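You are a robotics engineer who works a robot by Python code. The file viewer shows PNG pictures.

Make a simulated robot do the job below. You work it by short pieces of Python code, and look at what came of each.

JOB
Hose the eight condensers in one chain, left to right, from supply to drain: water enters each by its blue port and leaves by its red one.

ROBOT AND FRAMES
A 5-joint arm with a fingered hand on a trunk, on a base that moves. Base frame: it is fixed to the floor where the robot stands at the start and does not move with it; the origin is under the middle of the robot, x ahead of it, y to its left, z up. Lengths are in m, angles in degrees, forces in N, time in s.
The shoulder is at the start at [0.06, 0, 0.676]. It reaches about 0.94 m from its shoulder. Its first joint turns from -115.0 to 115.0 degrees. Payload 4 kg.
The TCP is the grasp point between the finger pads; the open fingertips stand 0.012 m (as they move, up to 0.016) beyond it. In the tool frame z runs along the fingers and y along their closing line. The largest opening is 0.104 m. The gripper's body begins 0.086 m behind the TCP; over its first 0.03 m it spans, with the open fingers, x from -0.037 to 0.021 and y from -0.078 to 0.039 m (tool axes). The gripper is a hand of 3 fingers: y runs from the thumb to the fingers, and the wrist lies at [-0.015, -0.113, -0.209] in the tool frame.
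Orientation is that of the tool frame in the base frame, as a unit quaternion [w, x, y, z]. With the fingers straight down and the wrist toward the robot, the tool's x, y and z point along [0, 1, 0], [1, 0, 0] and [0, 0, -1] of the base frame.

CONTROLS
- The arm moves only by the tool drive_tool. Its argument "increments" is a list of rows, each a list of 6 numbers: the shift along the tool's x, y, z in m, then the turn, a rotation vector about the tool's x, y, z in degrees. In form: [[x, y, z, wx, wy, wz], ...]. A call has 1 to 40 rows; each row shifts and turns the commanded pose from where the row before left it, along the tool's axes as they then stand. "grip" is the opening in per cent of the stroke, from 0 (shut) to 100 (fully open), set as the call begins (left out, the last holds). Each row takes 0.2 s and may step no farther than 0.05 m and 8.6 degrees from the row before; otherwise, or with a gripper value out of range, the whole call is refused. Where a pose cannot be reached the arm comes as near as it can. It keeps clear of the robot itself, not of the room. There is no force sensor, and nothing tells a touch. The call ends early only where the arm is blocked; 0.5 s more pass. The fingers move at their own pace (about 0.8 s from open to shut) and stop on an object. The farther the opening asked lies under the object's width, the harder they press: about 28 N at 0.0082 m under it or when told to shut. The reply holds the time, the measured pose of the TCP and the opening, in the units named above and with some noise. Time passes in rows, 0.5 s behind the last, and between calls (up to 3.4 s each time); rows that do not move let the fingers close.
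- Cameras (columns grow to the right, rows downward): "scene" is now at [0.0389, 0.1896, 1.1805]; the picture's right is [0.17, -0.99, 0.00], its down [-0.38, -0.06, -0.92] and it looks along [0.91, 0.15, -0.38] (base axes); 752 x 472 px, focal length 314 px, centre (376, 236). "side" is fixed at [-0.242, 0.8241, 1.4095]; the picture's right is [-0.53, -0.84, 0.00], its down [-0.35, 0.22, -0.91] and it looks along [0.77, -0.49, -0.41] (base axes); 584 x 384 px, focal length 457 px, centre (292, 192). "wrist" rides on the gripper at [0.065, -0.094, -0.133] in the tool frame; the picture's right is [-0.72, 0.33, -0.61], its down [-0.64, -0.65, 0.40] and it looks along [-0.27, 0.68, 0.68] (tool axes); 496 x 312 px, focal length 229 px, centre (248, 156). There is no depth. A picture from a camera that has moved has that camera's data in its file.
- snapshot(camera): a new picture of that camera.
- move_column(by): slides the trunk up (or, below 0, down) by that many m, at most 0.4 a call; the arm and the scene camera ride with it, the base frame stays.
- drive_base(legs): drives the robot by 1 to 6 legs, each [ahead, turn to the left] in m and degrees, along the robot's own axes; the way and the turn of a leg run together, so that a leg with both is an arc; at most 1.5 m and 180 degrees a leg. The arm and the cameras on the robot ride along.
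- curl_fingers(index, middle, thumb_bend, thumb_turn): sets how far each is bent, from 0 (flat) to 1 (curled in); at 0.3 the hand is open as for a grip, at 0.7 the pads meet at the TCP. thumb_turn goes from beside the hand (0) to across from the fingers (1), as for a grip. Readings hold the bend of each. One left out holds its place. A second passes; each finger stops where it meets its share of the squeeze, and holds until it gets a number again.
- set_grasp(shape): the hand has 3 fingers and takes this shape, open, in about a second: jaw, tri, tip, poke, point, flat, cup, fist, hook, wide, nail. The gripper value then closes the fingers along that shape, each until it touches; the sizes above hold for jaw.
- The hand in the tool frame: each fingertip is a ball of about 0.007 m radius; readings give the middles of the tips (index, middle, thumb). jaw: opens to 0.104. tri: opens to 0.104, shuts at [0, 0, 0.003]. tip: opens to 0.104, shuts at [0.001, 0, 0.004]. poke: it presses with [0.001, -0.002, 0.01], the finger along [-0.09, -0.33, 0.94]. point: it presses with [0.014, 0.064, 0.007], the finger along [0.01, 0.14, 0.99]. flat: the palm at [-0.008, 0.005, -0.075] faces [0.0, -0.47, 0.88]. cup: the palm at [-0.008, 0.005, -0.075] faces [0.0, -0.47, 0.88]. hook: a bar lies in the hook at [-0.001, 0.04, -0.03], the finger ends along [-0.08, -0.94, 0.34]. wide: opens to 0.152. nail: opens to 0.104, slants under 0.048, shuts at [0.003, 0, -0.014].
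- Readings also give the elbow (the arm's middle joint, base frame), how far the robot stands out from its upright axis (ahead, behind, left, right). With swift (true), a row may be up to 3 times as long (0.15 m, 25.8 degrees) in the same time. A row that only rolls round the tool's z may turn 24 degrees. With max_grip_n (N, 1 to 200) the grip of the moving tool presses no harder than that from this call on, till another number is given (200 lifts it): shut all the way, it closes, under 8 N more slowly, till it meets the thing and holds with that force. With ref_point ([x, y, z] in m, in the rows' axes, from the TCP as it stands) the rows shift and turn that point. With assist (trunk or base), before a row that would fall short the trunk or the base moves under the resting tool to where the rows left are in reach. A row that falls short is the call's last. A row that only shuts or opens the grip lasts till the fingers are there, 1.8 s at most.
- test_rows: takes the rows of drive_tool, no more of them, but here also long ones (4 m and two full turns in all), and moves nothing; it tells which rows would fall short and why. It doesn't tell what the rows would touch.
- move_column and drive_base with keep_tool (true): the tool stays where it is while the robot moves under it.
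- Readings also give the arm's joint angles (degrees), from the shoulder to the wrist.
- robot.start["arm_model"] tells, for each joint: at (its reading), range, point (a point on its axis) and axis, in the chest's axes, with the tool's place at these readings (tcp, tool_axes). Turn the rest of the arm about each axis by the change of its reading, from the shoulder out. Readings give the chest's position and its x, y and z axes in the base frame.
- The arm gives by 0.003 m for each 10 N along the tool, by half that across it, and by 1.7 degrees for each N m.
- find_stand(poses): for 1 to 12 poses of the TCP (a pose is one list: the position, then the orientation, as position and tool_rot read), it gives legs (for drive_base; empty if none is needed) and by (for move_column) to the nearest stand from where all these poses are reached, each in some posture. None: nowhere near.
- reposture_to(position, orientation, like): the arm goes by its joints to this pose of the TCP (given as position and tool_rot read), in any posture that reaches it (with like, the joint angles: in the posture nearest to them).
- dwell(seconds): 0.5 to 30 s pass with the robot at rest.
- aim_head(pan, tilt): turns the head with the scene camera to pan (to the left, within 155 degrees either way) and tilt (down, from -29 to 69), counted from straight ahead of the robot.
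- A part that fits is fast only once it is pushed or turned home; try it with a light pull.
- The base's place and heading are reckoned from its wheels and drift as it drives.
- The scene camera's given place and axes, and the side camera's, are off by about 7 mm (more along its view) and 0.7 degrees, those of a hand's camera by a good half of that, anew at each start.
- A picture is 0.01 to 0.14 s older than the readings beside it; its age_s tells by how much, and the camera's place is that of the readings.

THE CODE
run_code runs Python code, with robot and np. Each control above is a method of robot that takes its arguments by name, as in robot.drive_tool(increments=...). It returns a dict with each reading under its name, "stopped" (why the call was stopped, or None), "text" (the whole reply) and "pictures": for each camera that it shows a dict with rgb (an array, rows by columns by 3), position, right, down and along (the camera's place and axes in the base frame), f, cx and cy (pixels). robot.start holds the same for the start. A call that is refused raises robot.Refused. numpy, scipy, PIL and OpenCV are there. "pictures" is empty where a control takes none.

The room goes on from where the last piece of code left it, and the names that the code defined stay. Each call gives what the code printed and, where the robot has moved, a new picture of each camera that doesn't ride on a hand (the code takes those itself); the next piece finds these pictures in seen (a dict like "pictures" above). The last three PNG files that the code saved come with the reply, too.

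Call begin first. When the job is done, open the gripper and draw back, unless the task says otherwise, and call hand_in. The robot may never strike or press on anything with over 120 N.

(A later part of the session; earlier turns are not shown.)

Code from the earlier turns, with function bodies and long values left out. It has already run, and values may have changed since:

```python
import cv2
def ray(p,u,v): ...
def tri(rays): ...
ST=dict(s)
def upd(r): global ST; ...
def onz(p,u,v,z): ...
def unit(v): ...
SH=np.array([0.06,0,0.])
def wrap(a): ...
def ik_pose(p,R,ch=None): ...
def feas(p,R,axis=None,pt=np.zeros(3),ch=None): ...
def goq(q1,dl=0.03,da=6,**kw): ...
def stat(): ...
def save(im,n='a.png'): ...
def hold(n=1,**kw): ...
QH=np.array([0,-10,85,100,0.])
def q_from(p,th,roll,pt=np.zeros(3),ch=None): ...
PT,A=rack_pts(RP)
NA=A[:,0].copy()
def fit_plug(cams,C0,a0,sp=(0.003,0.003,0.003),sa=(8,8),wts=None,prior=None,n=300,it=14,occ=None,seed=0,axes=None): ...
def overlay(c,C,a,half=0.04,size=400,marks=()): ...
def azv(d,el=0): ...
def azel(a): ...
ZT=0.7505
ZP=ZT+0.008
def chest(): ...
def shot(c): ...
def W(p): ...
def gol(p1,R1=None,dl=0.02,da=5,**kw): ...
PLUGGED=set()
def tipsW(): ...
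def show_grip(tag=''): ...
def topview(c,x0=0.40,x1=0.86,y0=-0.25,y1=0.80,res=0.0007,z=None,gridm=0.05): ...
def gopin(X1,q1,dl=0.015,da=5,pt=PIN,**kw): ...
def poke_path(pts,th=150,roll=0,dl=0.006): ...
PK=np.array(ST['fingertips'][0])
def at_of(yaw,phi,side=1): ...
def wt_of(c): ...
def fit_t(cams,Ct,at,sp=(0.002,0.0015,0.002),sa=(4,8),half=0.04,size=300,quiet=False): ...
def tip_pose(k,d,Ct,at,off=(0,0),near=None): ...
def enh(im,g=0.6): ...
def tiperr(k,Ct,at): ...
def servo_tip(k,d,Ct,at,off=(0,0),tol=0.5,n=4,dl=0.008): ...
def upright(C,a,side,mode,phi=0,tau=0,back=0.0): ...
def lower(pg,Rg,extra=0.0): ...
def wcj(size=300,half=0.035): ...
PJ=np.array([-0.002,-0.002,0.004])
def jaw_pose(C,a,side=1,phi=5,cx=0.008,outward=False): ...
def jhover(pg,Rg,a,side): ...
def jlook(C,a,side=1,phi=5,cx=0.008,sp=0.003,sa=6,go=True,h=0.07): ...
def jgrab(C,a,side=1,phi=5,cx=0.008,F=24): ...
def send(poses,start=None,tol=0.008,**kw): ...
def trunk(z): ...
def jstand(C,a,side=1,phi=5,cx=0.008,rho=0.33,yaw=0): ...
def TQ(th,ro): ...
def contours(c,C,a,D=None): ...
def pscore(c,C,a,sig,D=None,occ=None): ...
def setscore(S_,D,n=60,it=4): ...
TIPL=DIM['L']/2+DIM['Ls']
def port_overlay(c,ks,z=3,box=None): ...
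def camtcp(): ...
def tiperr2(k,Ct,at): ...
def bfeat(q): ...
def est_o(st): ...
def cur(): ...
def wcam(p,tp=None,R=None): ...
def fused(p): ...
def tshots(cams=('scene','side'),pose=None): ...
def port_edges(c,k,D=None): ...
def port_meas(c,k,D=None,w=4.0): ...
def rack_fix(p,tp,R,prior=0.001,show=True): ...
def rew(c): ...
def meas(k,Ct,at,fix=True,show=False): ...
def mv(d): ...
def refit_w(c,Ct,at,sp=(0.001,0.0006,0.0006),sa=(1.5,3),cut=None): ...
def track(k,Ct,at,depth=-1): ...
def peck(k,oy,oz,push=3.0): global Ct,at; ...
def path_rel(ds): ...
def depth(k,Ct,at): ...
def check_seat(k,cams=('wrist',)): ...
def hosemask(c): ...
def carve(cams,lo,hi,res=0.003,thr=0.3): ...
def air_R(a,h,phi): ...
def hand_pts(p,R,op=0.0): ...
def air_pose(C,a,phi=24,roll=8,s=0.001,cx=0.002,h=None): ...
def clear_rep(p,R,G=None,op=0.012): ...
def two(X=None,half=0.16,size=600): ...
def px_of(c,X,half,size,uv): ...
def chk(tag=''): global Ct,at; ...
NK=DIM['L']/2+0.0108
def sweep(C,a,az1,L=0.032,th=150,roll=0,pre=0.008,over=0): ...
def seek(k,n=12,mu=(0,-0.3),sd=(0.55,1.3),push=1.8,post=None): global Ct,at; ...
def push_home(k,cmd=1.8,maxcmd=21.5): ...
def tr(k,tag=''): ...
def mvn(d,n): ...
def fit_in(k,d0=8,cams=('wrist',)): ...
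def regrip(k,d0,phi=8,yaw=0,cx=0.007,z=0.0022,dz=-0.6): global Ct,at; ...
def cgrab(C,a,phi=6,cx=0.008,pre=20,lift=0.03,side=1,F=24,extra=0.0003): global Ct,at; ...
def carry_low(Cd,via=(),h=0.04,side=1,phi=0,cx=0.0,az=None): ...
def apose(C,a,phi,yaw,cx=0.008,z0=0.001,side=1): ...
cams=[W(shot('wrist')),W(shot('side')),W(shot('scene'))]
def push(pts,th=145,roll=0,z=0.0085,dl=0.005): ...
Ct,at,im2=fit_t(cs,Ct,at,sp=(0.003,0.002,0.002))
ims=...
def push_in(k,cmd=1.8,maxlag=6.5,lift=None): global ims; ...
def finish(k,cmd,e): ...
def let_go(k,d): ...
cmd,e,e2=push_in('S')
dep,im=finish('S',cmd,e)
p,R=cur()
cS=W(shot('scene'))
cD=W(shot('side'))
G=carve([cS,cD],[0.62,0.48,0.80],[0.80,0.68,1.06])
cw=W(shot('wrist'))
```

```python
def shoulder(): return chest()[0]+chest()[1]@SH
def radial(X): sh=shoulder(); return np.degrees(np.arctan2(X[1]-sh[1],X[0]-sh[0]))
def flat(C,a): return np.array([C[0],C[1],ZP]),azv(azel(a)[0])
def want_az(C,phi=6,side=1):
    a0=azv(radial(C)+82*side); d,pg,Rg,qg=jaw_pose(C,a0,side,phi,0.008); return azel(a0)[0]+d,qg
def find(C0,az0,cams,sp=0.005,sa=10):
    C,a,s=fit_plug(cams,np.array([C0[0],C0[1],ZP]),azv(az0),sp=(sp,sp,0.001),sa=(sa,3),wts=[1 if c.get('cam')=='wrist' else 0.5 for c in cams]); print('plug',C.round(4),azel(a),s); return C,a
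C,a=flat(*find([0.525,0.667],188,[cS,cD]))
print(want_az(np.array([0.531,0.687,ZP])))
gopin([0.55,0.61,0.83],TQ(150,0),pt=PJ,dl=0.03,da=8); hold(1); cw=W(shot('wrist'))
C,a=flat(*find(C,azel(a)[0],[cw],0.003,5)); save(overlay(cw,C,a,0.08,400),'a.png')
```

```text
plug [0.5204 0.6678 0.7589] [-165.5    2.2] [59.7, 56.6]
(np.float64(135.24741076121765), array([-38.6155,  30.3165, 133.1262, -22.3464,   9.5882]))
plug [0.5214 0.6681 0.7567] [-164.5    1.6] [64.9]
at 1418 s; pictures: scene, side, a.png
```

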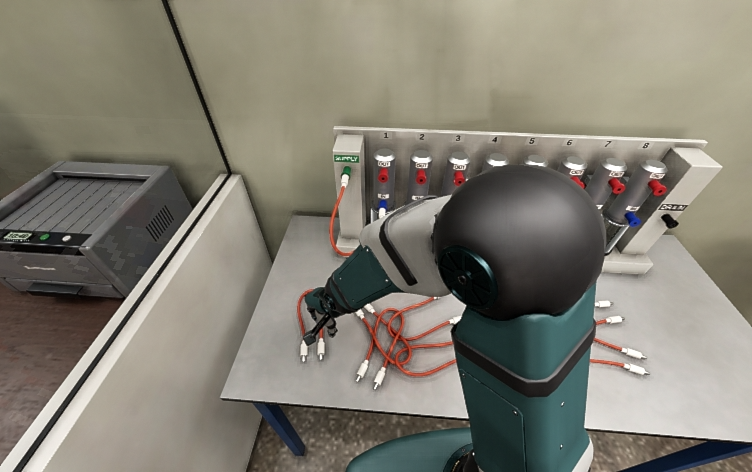

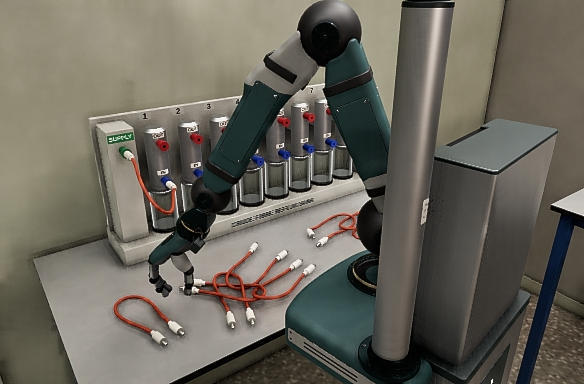

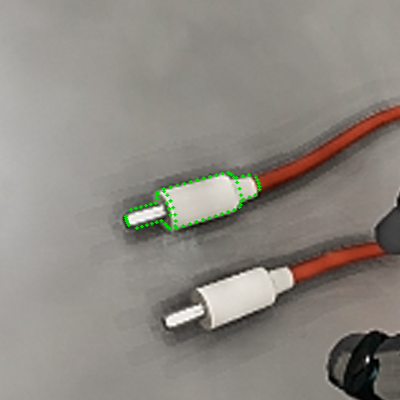

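```python
C,a=sweep(C,a,135,pre=0.004,th=150)
C,a,im,s=jlook(C,a,1,6,0.008,sp=0.005,sa=12,go=False); print(want_az(C))
save(np.hstack([im,wcj(300,0.08)]),'a.png')
```

```text
refit [0.5218 0.7022 0.7585] [166.2  -0.1] [33.3]
(np.float64(137.24748350132106), array([-40.6228,  30.8963, 131.6772, -21.4836,   9.5975]))
at 1430 s; pictures: scene, side, a.png
```

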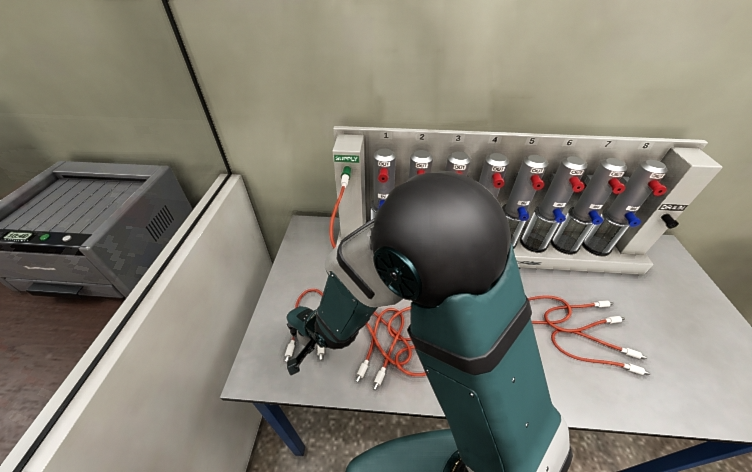

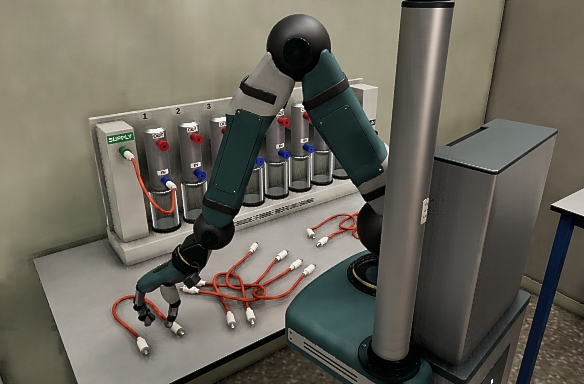

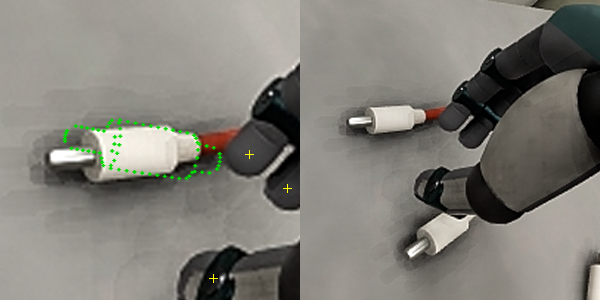

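```python
def sweep(C,a,az1,L=0.046,th=150,roll=0,pre=0.006):
    az0=azel(a)[0]; dz=wrap(az1-az0); sg=np.sign(dz); N=C-a*NK; N[2]=ZT+0.0085
    off=0.0149 if L<0.04 else 0.0106
    def P(az,ex=0): return N+azv(az)*L-sg*azv(az+90)*(off+ex)
    pts=[P(az0,pre)+[0,0,0.03],P(az0,pre)]+[P(az0+dz*t) for t in np.linspace(0,1,int(abs(dz)/10)+2)]
    pts+=[P(az1,0.004),P(az1,0.004)+[0,0,0.035]]
    q,x=q_from(pts[0]+[0,0,0.02],th,roll,PK)
    upd(robot.set_grasp(shape='poke')); gopin(pts[0]+[0,0,0.02],q,pt=PK,dl=0.02,da=8)
    poke_path(pts,th,roll,0.006)
    upd(robot.set_grasp(shape='jaw')); hold(1,grip=25)
    return flat(N+azv(az1)*NK,azv(az1))
def look(C,a,phi=6,sp=0.006,sa=14,side=1):
    """hover with the hand square to the base, fit from several starts"""
    az,qg=want_az(C,phi,side); a_h=azv(az)
    d,pg,Rg,qg=jaw_pose(C,a_h,side,phi,0.008); ph,Rh=feas(jhover(pg,Rg,a_h,side)+[0,0,0.008],Rg)
    gopin(ph+Rh@PJ,ik_pose(ph,Rh)[0],pt=PJ,dl=0.02,da=8); hold(1); cw=W(shot('wrist')); best=None
    for i,(da_,dn) in enumerate([(0,0),(20,0),(-20,0),(0,0.012),(0,-0.012),(35,0.01),(-35,-0.01),(35,-0.01),(-35,0.01)]):
        a0=azv(azel(a)[0]+da_); r=fit_plug([cw],C+azv(azel(a)[0]+90)*dn,a0,sp=(sp,sp,0.0001),sa=(sa,0.5),seed=i,it=12)
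        if best is None or r[2][0]>best[2][0]: best=r
        if best[2][0]>55: break
    C,a=flat(*best[:2]); print('look',C.round(4),'az %.1f'%azel(a)[0],best[2],'want %.1f'%want_az(C,phi,side)[0])
    return C,a,overlay(cw,C,a,0.06,300,marks=tipsW()),best[2][0]
cw=W(shot('wrist')); C,a=flat(*find([0.515,0.705],178,[cw],0.005,10))
C,a=sweep(C,a,132)
C,a,im,s=look(C,a); save(im,'a.png')
```

```text
plug [0.5148 0.7021 0.7579] [-178.9   -1.2] [71.8]
look [0.5206 0.7326 0.7585] az 169.3 [72.5] want 139.4
at 1443 s; pictures: scene, side, a.png
```

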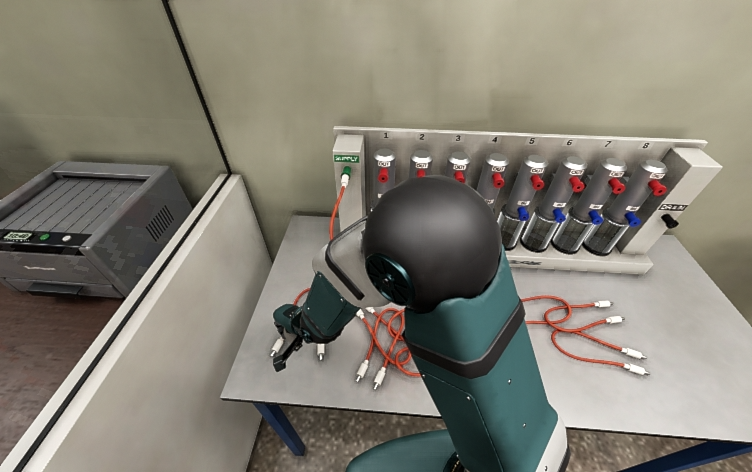

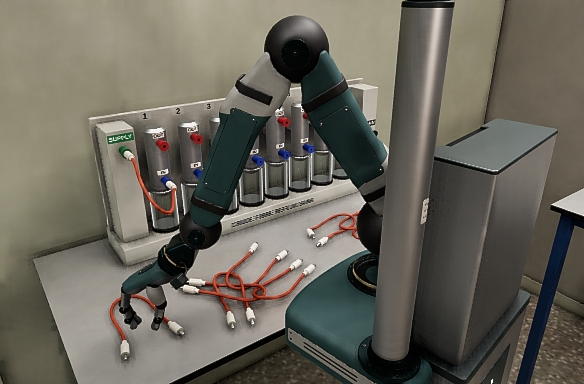

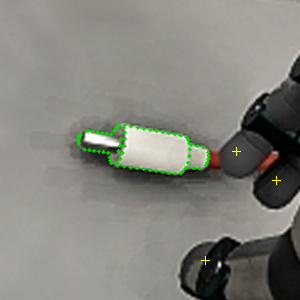

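```python
def square(C,a,phi=3,op=36,cx=0.0,side=1):
    az,qg=want_az(C,phi,side); a_h=azv(az)
    d,pg,Rg,qg=jaw_pose(C,a_h,side,phi,cx); hold(1,grip=op)
    gol(pg+[0,0,0.03],Rg); gol(pg+[0,0,0.002],Rg,dl=0.008); ims=[wcj()]
    hold(1,grip=22); hold(1,grip=12,max_grip_n=8); hold(2); ims.append(wcj())
    hold(2,grip=25); gol(pg+[0,0,0.03],Rg,dl=0.01)
    return C,a_h,ims
C,a,ims=square(C,a,6)
C,a,im,s=look(C,a); save(np.hstack(ims+[im]),'a.png')
```

```text
look [0.5173 0.7289 0.7585] az 170.0 [75.1] want 139.5
at 1453 s; pictures: scene, side, a.png
```

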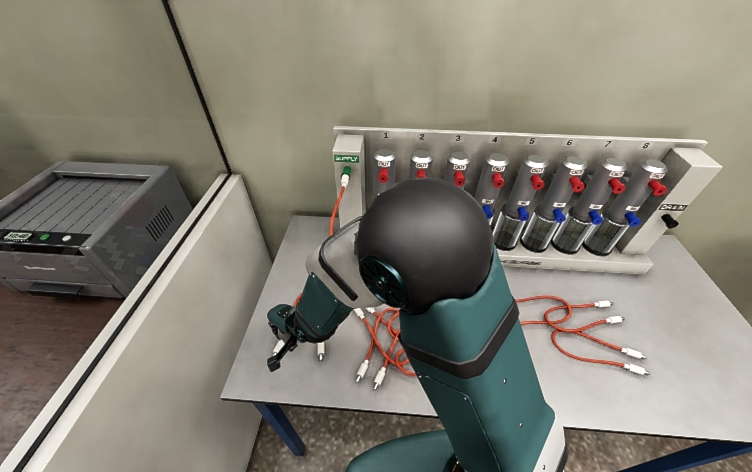

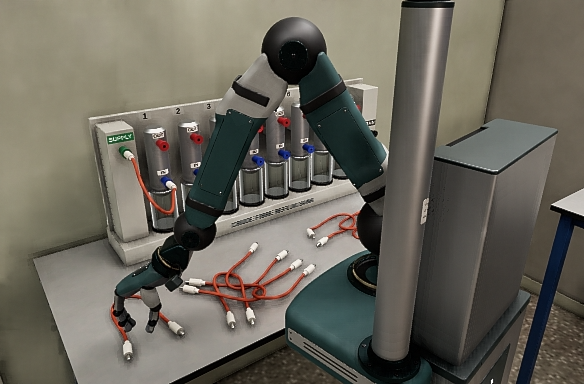

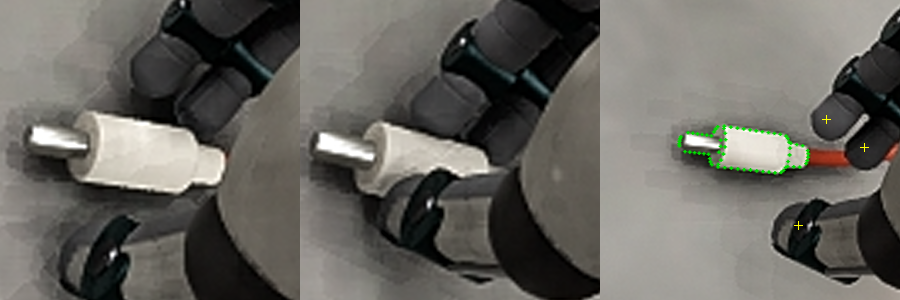

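```python
def cgrab(C,a,phi=6,cx=0.008,pre=20,lift=0.03,side=1,F=24,extra=0.0005,op=None,nums=(0.8,0.8,0.8)):
    """fingertips on the table, close by curl, lift"""
    global Ct,at
    d,pg,Rg,qg=jaw_pose(C,a,side,phi,cx); print('yaw off %.1f'%d,qg.round(0),clear_rep(pg,Rg))
    if op: hold(1,grip=op)
    gol(pg+[0,0,0.025],Rg); lower(pg,Rg,extra); ims=[wcj()]
    hold(1,grip=pre,max_grip_n=F)
    upd(robot.curl_fingers(index=nums[0],middle=nums[1],thumb_bend=nums[2])); show_grip('curl')
    if lift and ST['finger_gap']>0.003: gol(pg+[0,0,lift],Rg,dl=0.008); hold(1); show_grip('up')
    T=np.array(ST['fingertips']); Ct=np.array([side*(cx+0.003),(T[0,1]+T[2,1])/2,0.005]); at=at_of(0,phi,side)
    ims.append(chk('grab') if side>0 else wcj())
    return pg,Rg,ims
def present(roll=35,th=155,d=(0,0,0.03)):
    global Ct,at
    gopin(cur()[0]+np.array(d),TQ(th,roll),pt=PJ,dl=0.01,da=5)
    cs=tshots(); Ct,at,im2=fit_t(cs,Ct,at,sp=(0.003,0.002,0.002),sa=(6,8)); show_grip(); return im2
pg,Rg,ims=cgrab(C,a,3,0.006,pre=24,op=32)
if ST['finger_gap']>0.003: ims+=present(d=(0.02,0,0.03),roll=50)
save(np.hstack(ims),'a.png')
```

```text
yaw off -26.2 [-43.  33. 126. -17.   5.] table -1 rack 251
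down [-0.2352 -0.1686 -0.7189] tips [6.9047 7.3238 8.1301]
curl gap 0.009 [[6.6, 10.2, 1.0], [-8.7, 8.2, -1.9], [4.5, -14.1, 3.1]] [0.71, 0.71, 0.66, 1.0]
up gap 0.009 [[6.6, 10.2, 1.0], [-8.7, 8.2, -1.9], [4.5, -14.1, 3.1]] [0.71, 0.71, 0.66, 1.0]
grab C [ 8.7 -2.3  4.5] yaw,phi [-4.5  2. ] tip [36.6 -4.5  5.5] 41.9 gap 0.009 [0.71, 0.71, 0.66, 1.0]
in hand C [ 9.1 -3.   3.8] yaw,phi [-5.6 -0.4] tip [37.  -5.7  3.7] [36.5, 33.3, 28.5]
 gap 0.0089 [[6.6, 10.2, 1.0], [-8.7, 8.2, -1.9], [4.5, -14.1, 3.1]] [0.71, 0.71, 0.66, 1.0]
at 1464 s; pictures: scene, side, a.png
```

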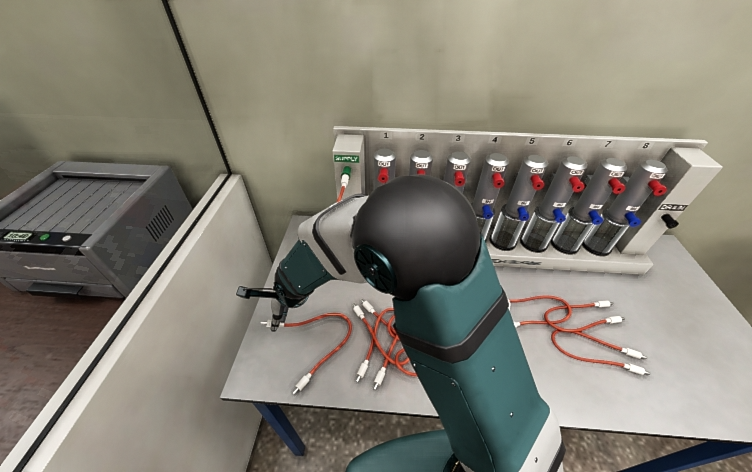

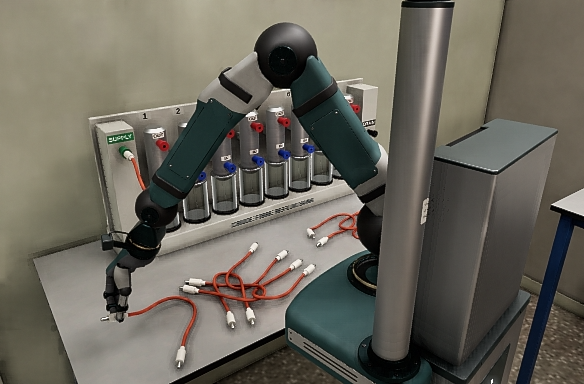

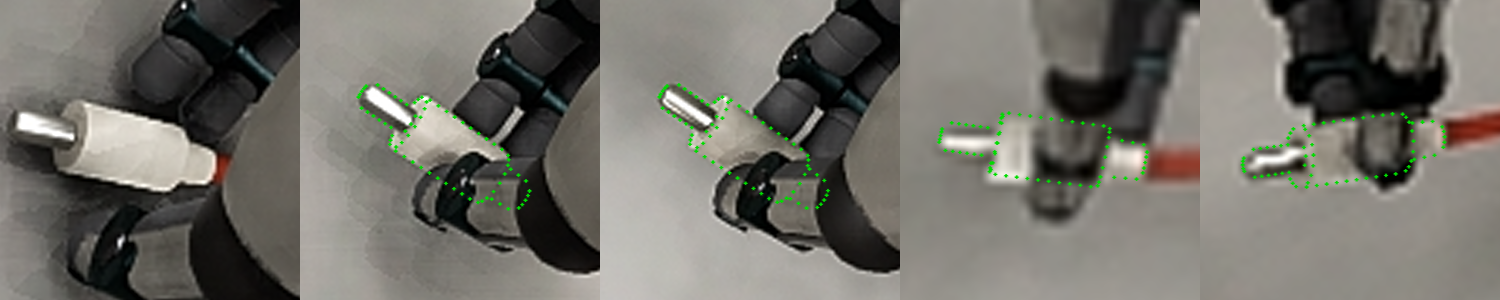

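```python
def lay(Cd,phi=3,cx=0.009,h=0.04,side=1,via=(),op=25):
    def pose(X):
        X=np.array([X[0],X[1],ZP]); az,q=want_az(X,phi,side); return jaw_pose(X,azv(az),side,phi,cx),az
    for X in list(via)+[Cd]:
        (d,pg,Rg,qg),az=pose(X); gopin(pg+[0,0,h]+Rg@PJ,qg,pt=PJ,dl=0.012,da=5)
    show_grip('over')
    gol(pg+[0,0,0.0015],Rg,dl=0.008); hold(2,grip=op); hold(1)
    gol(pg+[0,0,0.03],Rg,dl=0.012)
    return np.array([Cd[0],Cd[1],ZP]),azv(az)
C,a=lay([0.62,0.73],phi=4)
C,a,im,s=look(C,a,7); save(im,'a.png')
```

```text
over gap 0.0089 [[7.4, 9.6, 1.0], [-9.3, 8.7, -2.0], [5.1, -14.1, 3.0]] [0.71, 0.71, 0.66, 0.99]
look [0.6196 0.7298 0.7585] az 136.8 [71.0] want 129.3
at 1472 s; pictures: scene, side, a.png
```

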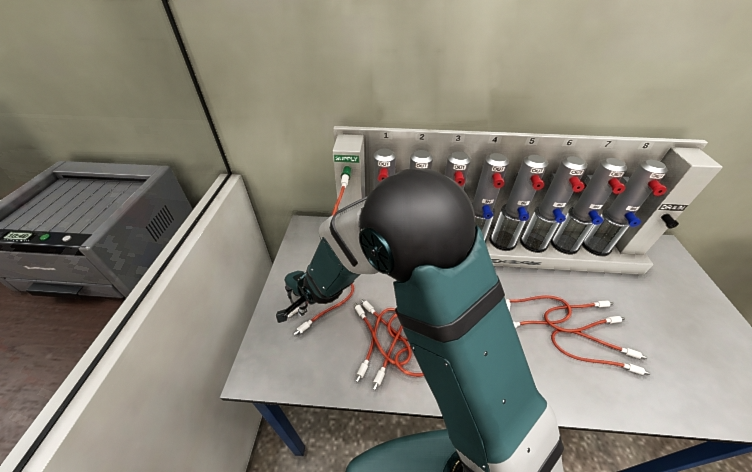

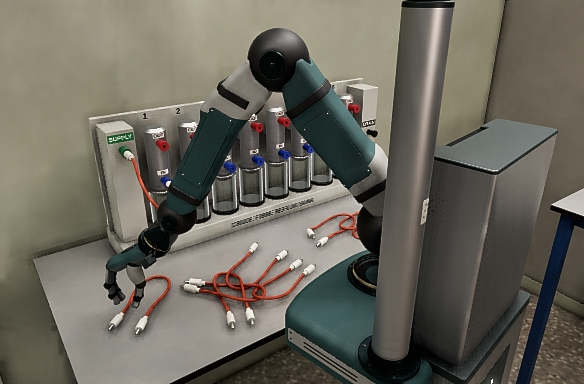

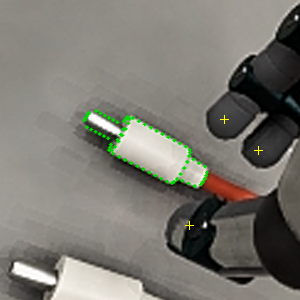

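```python
cw=W(shot('wrist')); cD=W(shot('side'))
C,a=flat(*find(onz(cD,141,324,ZP),135,[cw,cD],0.005,10))
C,a,im,s=look(C,a,7)
pg,Rg,ims=cgrab(C,a,7,0.008,pre=21)
if ST['finger_gap']>0.003: ims+=present(d=(0.02,0,0.03),roll=45)
save(np.hstack([im]+ims),'a.png')
```

```text
plug [0.5781 0.6869 0.7592] [142.7   0.3] [75.3, 63.0]
look [0.578  0.6859 0.7585] az 143.3 [73.1] want 129.5
yaw off -13.8 [-34.  33. 128. -20.  11.] table -1 rack 187
down [-0.005   0.4783 -0.544 ] tips [8.9699 6.5364 7.7462]
curl gap 0.0086 [[6.8, 7.1, 0.6], [-13.0, 4.6, -1.6], [3.4, -16.3, 4.2]] [0.71, 0.72, 0.66, 1.0]
up gap 0.0086 [[6.4, 8.4, 2.2], [-12.3, 2.5, -1.9], [4.2, -16.4, 4.0]] [0.71, 0.73, 0.66, 1.0]
grab C [ 8.7 -4.3  5.3] yaw,phi [ 4.9 10. ] tip [36.2 -1.9 10.1] 35.2 gap 0.0086 [0.71, 0.73, 0.66, 1.0]
in hand C [ 8.4 -4.5  6.3] yaw,phi [11.5 11.5] tip [35.3  1.1 11.8] [29.6, 31.8, 43.7]
 gap 0.0085 [[6.4, 8.4, 2.2], [-12.3, 2.5, -1.9], [3.6, -15.2, 3.5]] [0.71, 0.73, 0.66, 1.0]
at 1485 s; pictures: scene, side, a.png
```

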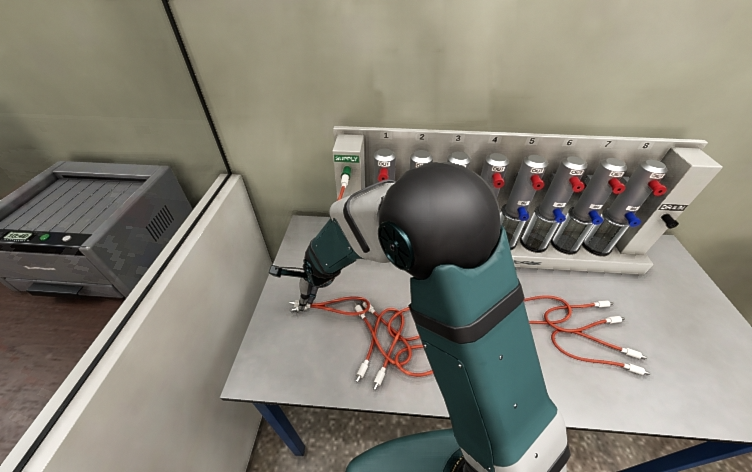

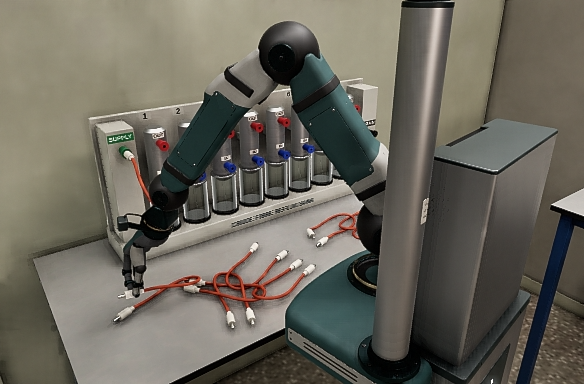

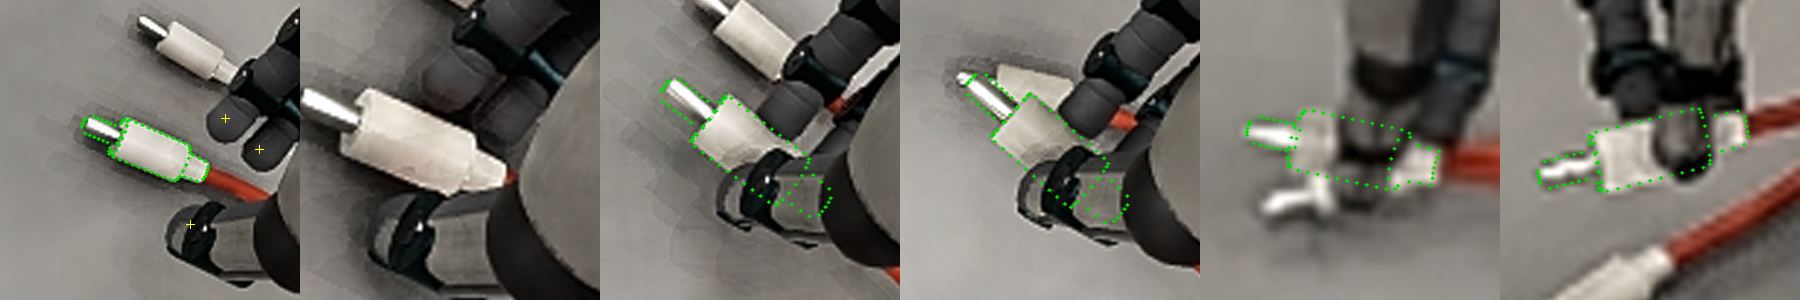

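```python
gopin([0.59,0.68,0.97],TQ(158,55),pt=PJ,dl=0.015,da=6); ims=[chk('a')]
gopin([0.58,0.62,1.10],TQ(162,75),pt=PJ,dl=0.015,da=6); ims.append(chk('b')); t1=two(cur()[0]-[0,0,0.15],0.22,400)
if ST['finger_gap']>0.004:
    gopin([0.62,0.44,1.10],TQ(164,90),pt=PJ,dl=0.015,da=6)
    gopin([0.75,0.42,1.09],TQ(164,98),pt=PJ,dl=0.012,da=6); hold(3); ims.append(chk('c'))
save(np.hstack(ims),'a.png'); save(np.vstack([t1,two(cur()[0]-[0,0,0.15],0.22,400)]),'b.png')
```

```text
a C [ 8.1 -4.   6.2] yaw,phi [12.3 13.1] tip [34.8  1.9 12.4] 27.7 gap 0.0085 [0.71, 0.73, 0.66, 1.0]
b C [ 8.3 -4.2  6.5] yaw,phi [12.8 12.3] tip [35.1  2.  12.3] 29.8 gap 0.0085 [0.71, 0.73, 0.66, 1.0]
c C [ 7.5 -3.7  6.4] yaw,phi [12.9 16.6] tip [33.7  2.6 14.2] 36.8 gap 0.0085 [0.71, 0.73, 0.66, 1.0]
at 1499 s; pictures: scene, side, a.png, b.png
```

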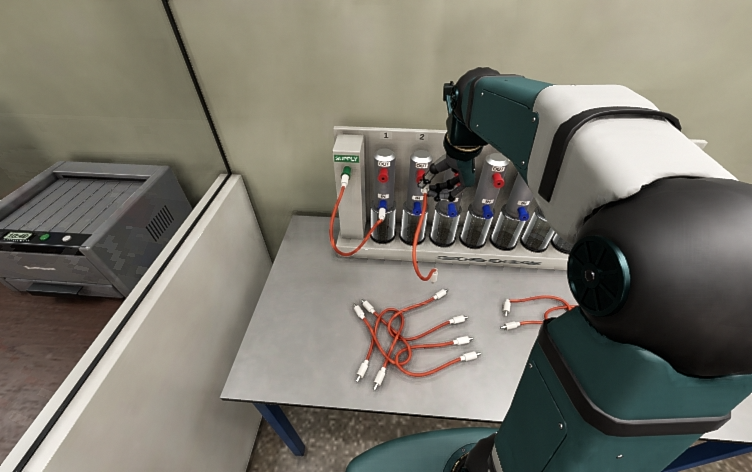

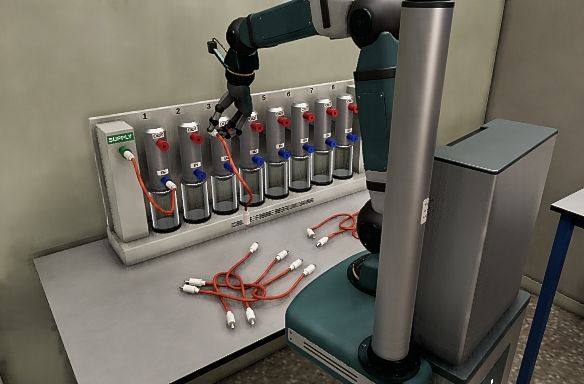

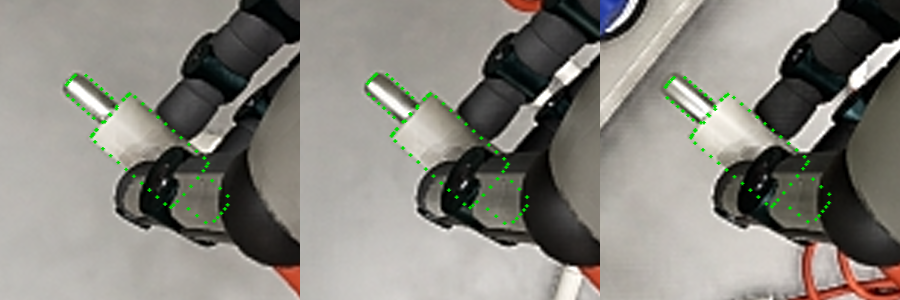

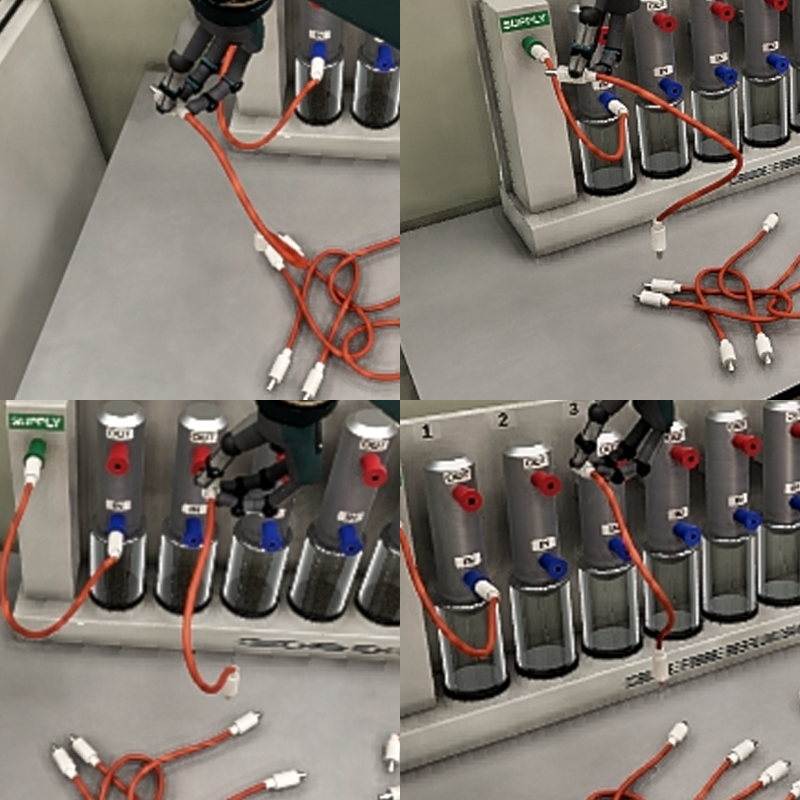

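```python
cS=W(shot('scene')); cD=W(shot('side'))
Xh,rs=tri([ray(cS,435,275),ray(cD,246,217)]); print(Xh,rs, cur()[0])
def at_tip(k,d,oy=0,oz=0,dl=0.012):
    o=tip_pose(k,d,Ct,at,off=(oy,oz)); gopin(o[0]+o[1]@PJ,o[2],pt=PJ,dl=dl,da=5); return o
at_tip('B2',0.025,0.04,0.12); hold(2); t0=two(PT['B2']-[0.1,0,0.1],0.18,400)
at_tip('B2',0.025,0.035,0.045); t1=two(PT['B2']-[0.1,0,0.1],0.18,400)
at_tip('B2',0.025,-0.07,-0.01); t2=two(PT['B2']-[0.1,0,0.1],0.18,400)
save(np.vstack([t0,t1,t2]),'b.png'); save(chk('d'),'a.png')
```

```text
[0.7014 0.3706 0.8732] [0.001, 0.001] [0.7522 0.4154 1.0924]
d C [ 8.4 -4.2  6.6] yaw,phi [ 9.6 14.6] tip [35.2  0.5 13.6] 30.9 gap 0.0082 [0.71, 0.73, 0.66, 0.99]
at 1506 s; pictures: scene, side, b.png, a.png
```

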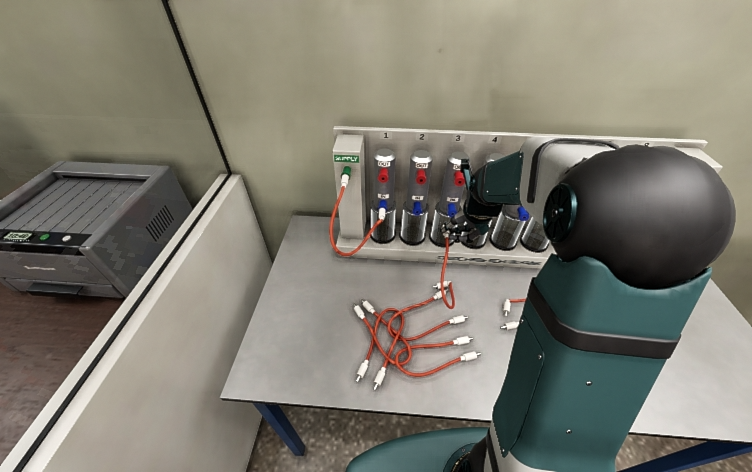

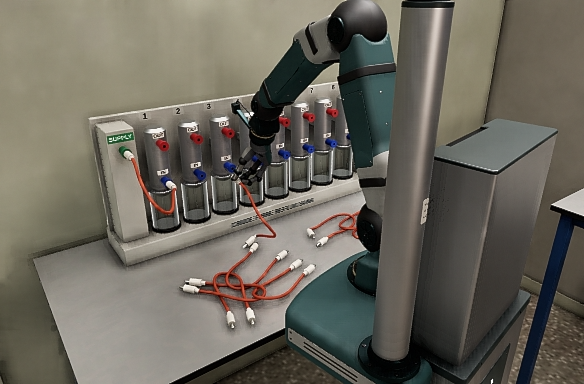

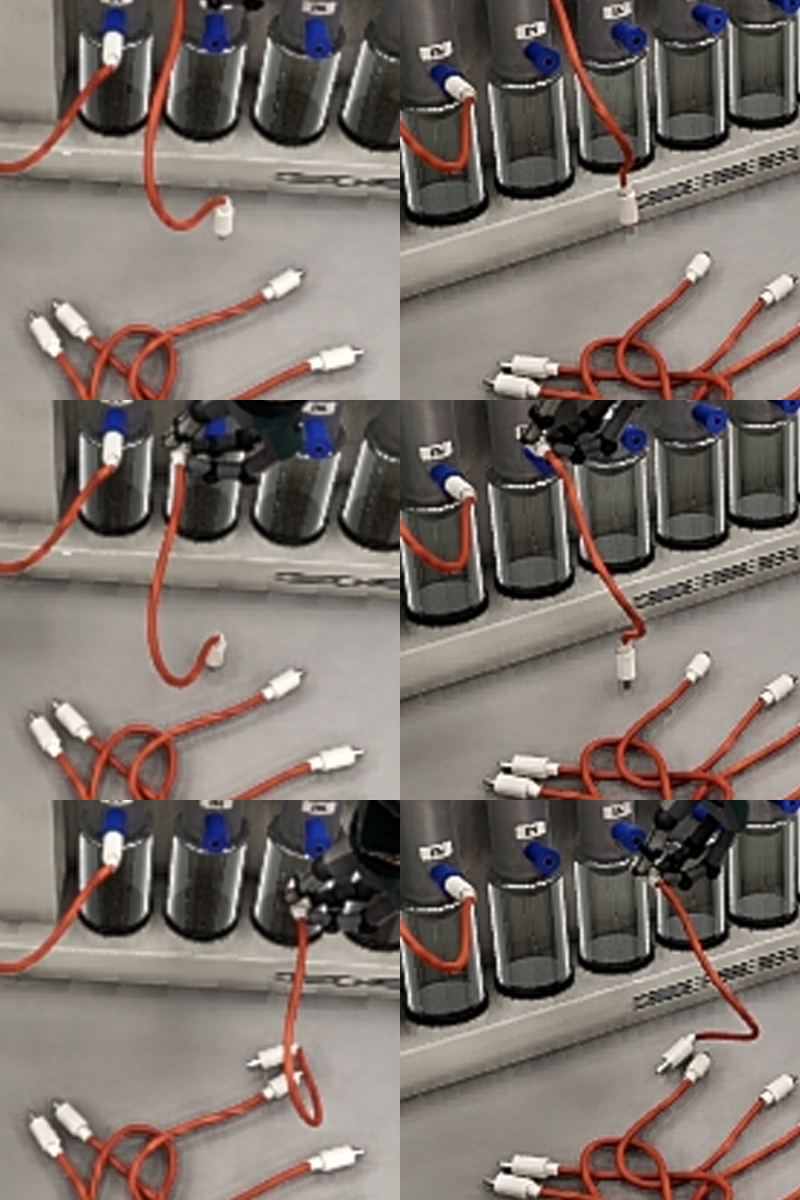

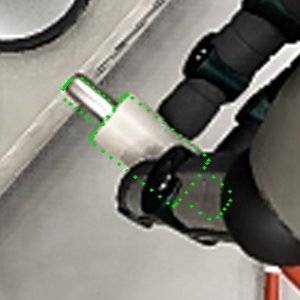

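```python
at_tip('B2',0.03,0.0,-0.005); hold(1)
cs=tshots(); Ct,at,im2=fit_t(cs,Ct,at,sp=(0.001,0.001,0.001),sa=(2,3)); show_grip()
save(np.hstack(im2),'a.png')
servo_tip('B2',0.008,Ct,at,n=0); hold(1)
ok,ims,post=seek('B2',10,mu=(0,-1.2)); print(ok)
save(np.hstack(ims[-5:]),'b.png')
if ok: cmd,e,e2=push_in('B2'); show_grip(); save(np.hstack(ims[-5:]),'c.png')
```

```text
in hand C [ 7.7 -4.   8. ] yaw,phi [ 9.6 13.1] tip [34.6  0.7 14.2] [25.5, 35.3, 25.2]
 gap 0.0082 [[6.4, 8.4, 2.2], [-12.3, 2.5, -1.9], [3.6, -15.2, 3.5]] [0.71, 0.73, 0.66, 0.99]
peck (np.float64(0.0), np.float64(-1.2)) from [-2.7 -0.3 -1.2] rigid [ 2.1  0.4 -0.9] seen [ 2.1  0.3 -0.9] [-2.1  2.6] 36.2 0.0082
True
start rigid [ 2.1  0.4 -0.9] seen [ 2.   0.1 -0.9] [-3.   2.8] 35.1 0.0082
cmd 4.3 rigid [ 3.4  0.4 -1.1] seen [ 2.9  0.3 -1.4] [-3.   2.3] 29.6 0.0082
cmd 6.8 rigid [ 5.8  0.4 -0.3] seen [ 6.   0.  -0.5] [-2.5  2.2] 28.3 0.0084
cmd 9.3 rigid [7.3 0.4 0. ] seen [ 6.5 -0.2 -0.6] [-2.9  1.5] 22.4 0.0084
cmd 11.3 rigid [ 8.6  0.  -0.4] seen [ 8.2 -0.4 -0.4] [-2.6  2.4] 25.3 0.0084
cmd 13.3 rigid [ 9.5  0.1 -0.4] seen [13.1  1.  -1.2] [-0.4  1.1] 26.4 0.0084
cmd 15.3 rigid [11.  -0.6  0. ] seen [10.7 -0.6  0.2] [-2.6  2.4] 16.4 0.0084
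cmd 17.3 rigid [14.  -0.7  0.8] seen [12.9 -0.6  1.2] [-3.1  2.8] 23.7 0.0078
cmd 19.3 rigid [11.4 -1.7 -0. ] seen [12.4 -0.4  0.2] [-2.1  2.3] 16.6 0.0068
 gap 0.0068 [[5.7, 6.2, 0.7], [-8.4, 3.9, -2.3], [6.8, -15.1, 4.0]] [0.71, 0.72, 0.66, 0.98]
at 1519 s; pictures: scene, side, a.png, b.png, c.png
```

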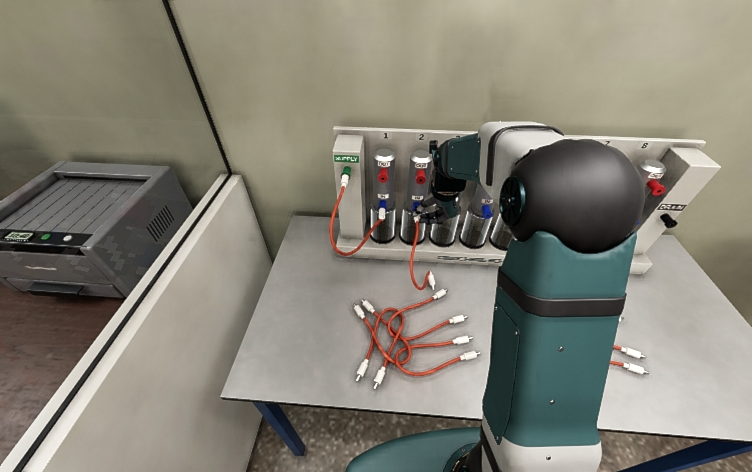

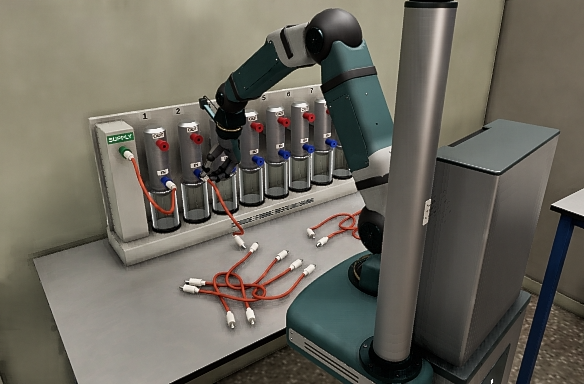

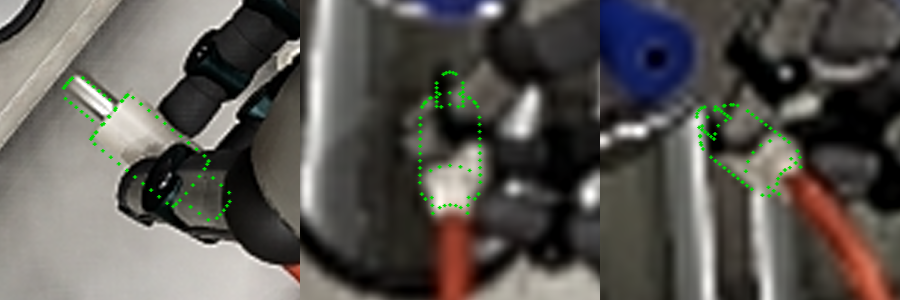

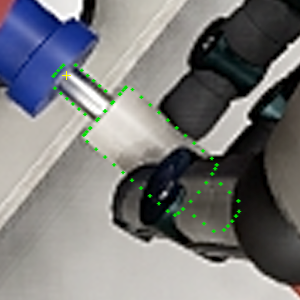

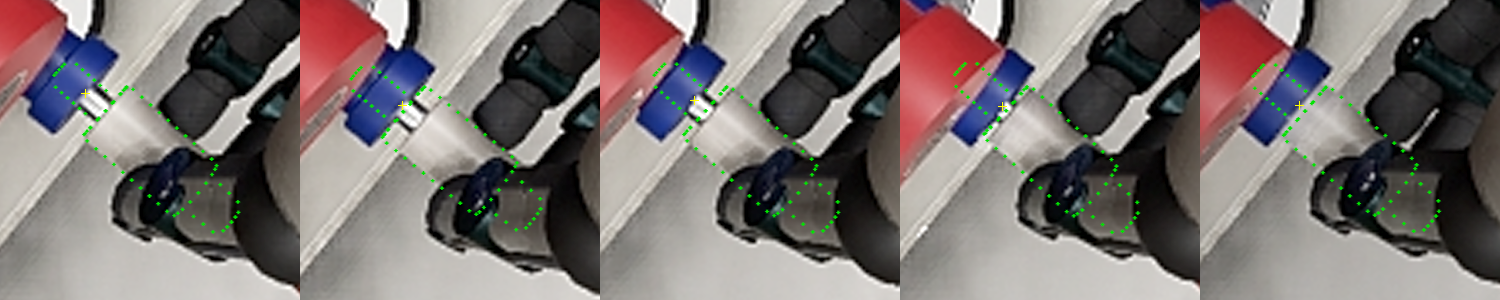

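```python
dep,im=finish('B2',cmd,np.array([13.0,0,0])); save(np.hstack([im]+[cv2.resize(i,(400,400)) for i in ims[-2:]]),'a.png'); print(dep)
```

```text
relaxed rigid [11.2 -1.6  0.5] seen [11.1 -0.7  0.8] [-2.6  2.5] 9.4 0.0067
pull rigid [10.9 -1.6  0.5] seen [10.7 -0.6  0.7] [-2.5  2.6] 12.5 0.0065
B2 tip [13.8  0.4 -1.7] ang [ 0.8 -3.1] [42.1]
13.75888982155633
at 1525 s; pictures: scene, side, a.png
```

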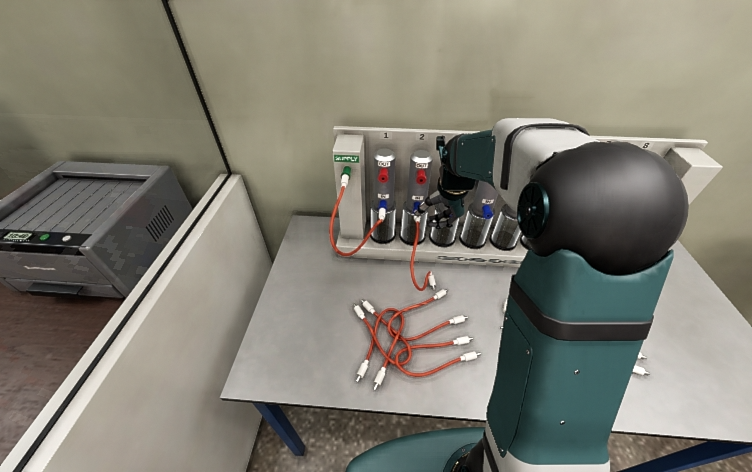

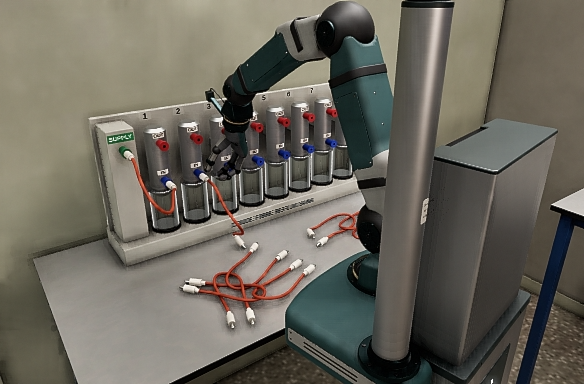

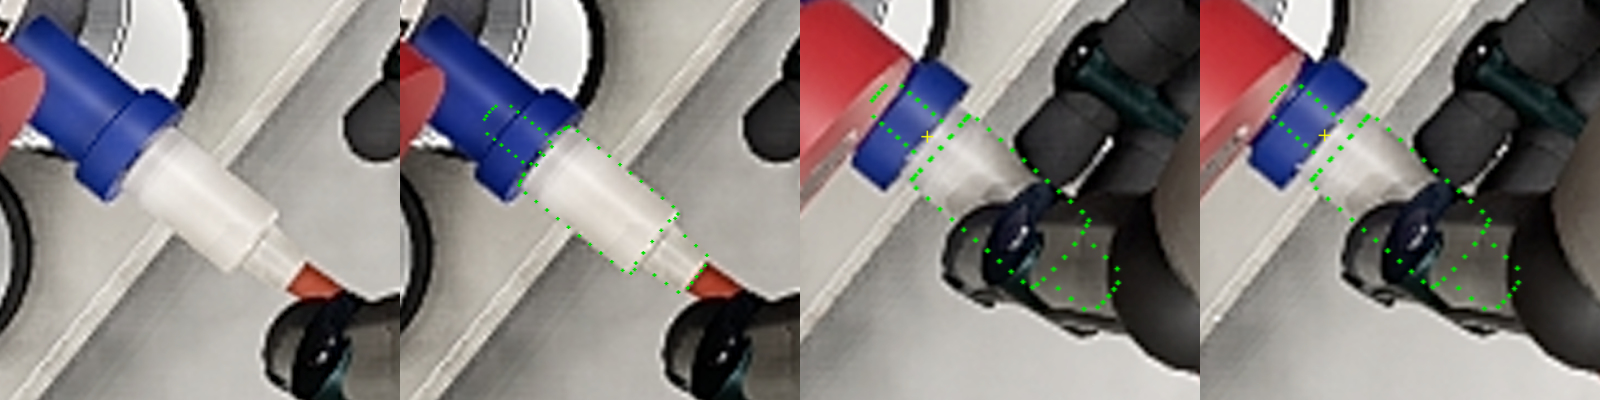

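```python
PLUGGED.add('B2')
def three(X,half=0.07,size=450):
    global cams
    cams=[W(shot('wrist')),W(shot('side')),W(shot('scene'))]
    return np.hstack([overlay(c,np.array(X),None,half,size,marks=[np.array(X)]) for c in cams])
p,R=cur(); gopin(p+[-0.02,-0.08,0.02],TQ(165,70),pt=PJ,dl=0.015,da=7)
gopin([0.76,0.27,0.86],TQ(148,5),pt=PJ,dl=0.02,da=8,grip=25); hold(1)
X=np.array([0.76,0.36,0.77]); save(three(X,0.09),'a.png')
```

```text
at 1530 s; pictures: scene, side, a.png
```

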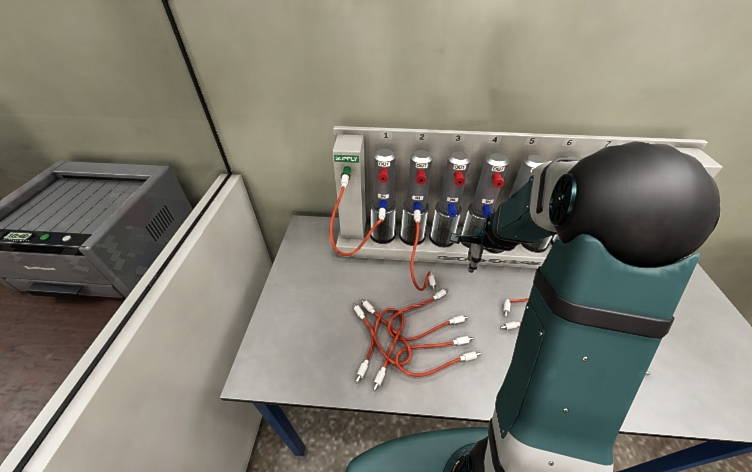

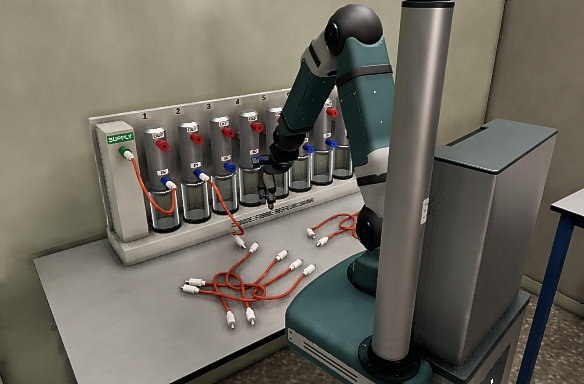

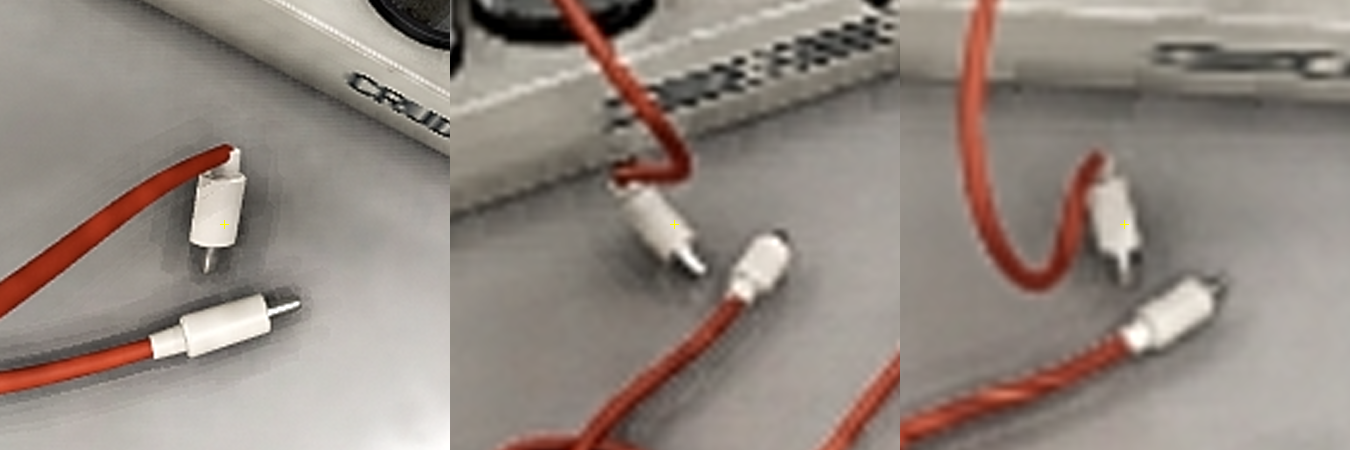

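```python
Xc,rs=tri([ray(c,*px_of(c,X,0.09,450,uv)) for c,uv in zip(cams,[(218,208),(208,222),(215,215)])]); print(Xc,rs)
C2,a2,s2=fit_plug(cams,Xc,unit([-0.9,-0.3,-0.25]),sp=(0.003,0.003,0.003),sa=(10,10),wts=[1,0.5,0.5]); print(C2,azel(a2),s2)
Cd_,ad_=flat(*find([0.735,0.333],-50,cams[:2]))
G=carve(cams,[0.62,0.33,0.765],[0.82,0.47,0.96]); 
for z in np.arange(0.77,0.96,0.02):
    g=G[np.abs(G[:,2]-z)<0.01]
    if len(g): print(round(z,2),len(g),g.mean(0).round(3),g.min(0)[:2].round(3),g.max(0)[:2].round(3))
n_=azv(azel(ad_)[0]+90); P0=Cd_+ad_*0.010+n_*0.02; print(P0)
push([P0,P0-n_*0.035,P0-n_*0.035+[-0.03,-0.005,0]],th=145)
gopin([0.76,0.27,0.86],TQ(148,5),pt=PJ,dl=0.02,da=8); save(three(X,0.09),'a.png')
```

```text
[0.7645 0.365  0.7706] [0.0007, 0.0003, 0.001]
[0.7649 0.3656 0.7701] [-155.8  -35.1] [58.3, 44.6, 39.9]
plug [0.7282 0.34   0.759 ] [-47.8  -0.5] [71.1, 50.4]
0.77 710 [0.649 0.428 0.77 ] [0.62 0.33] [0.704 0.468]
0.79 254 [0.65  0.432 0.789] [0.62  0.375] [0.779 0.468]
0.81 109 [0.733 0.386 0.81 ] [0.62  0.375] [0.764 0.447]
0.83 130 [0.709 0.387 0.832] [0.683 0.378] [0.743 0.411]
0.85 268 [0.682 0.399 0.849] [0.659 0.381] [0.728 0.417]
0.87 85 [0.659 0.408 0.87 ] [0.647 0.393] [0.695 0.417]
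0.89 124 [0.66  0.419 0.89 ] [0.644 0.411] [0.683 0.426]
0.91 273 [0.692 0.427 0.912] [0.65  0.417] [0.776 0.432]
0.93 560 [0.739 0.425 0.93 ] [0.662 0.417] [0.812 0.432]
0.95 420 [0.765 0.426 0.948] [0.701 0.417] [0.812 0.432]
[0.7497 0.346  0.7585]
at 1545 s; pictures: scene, side, a.png
```

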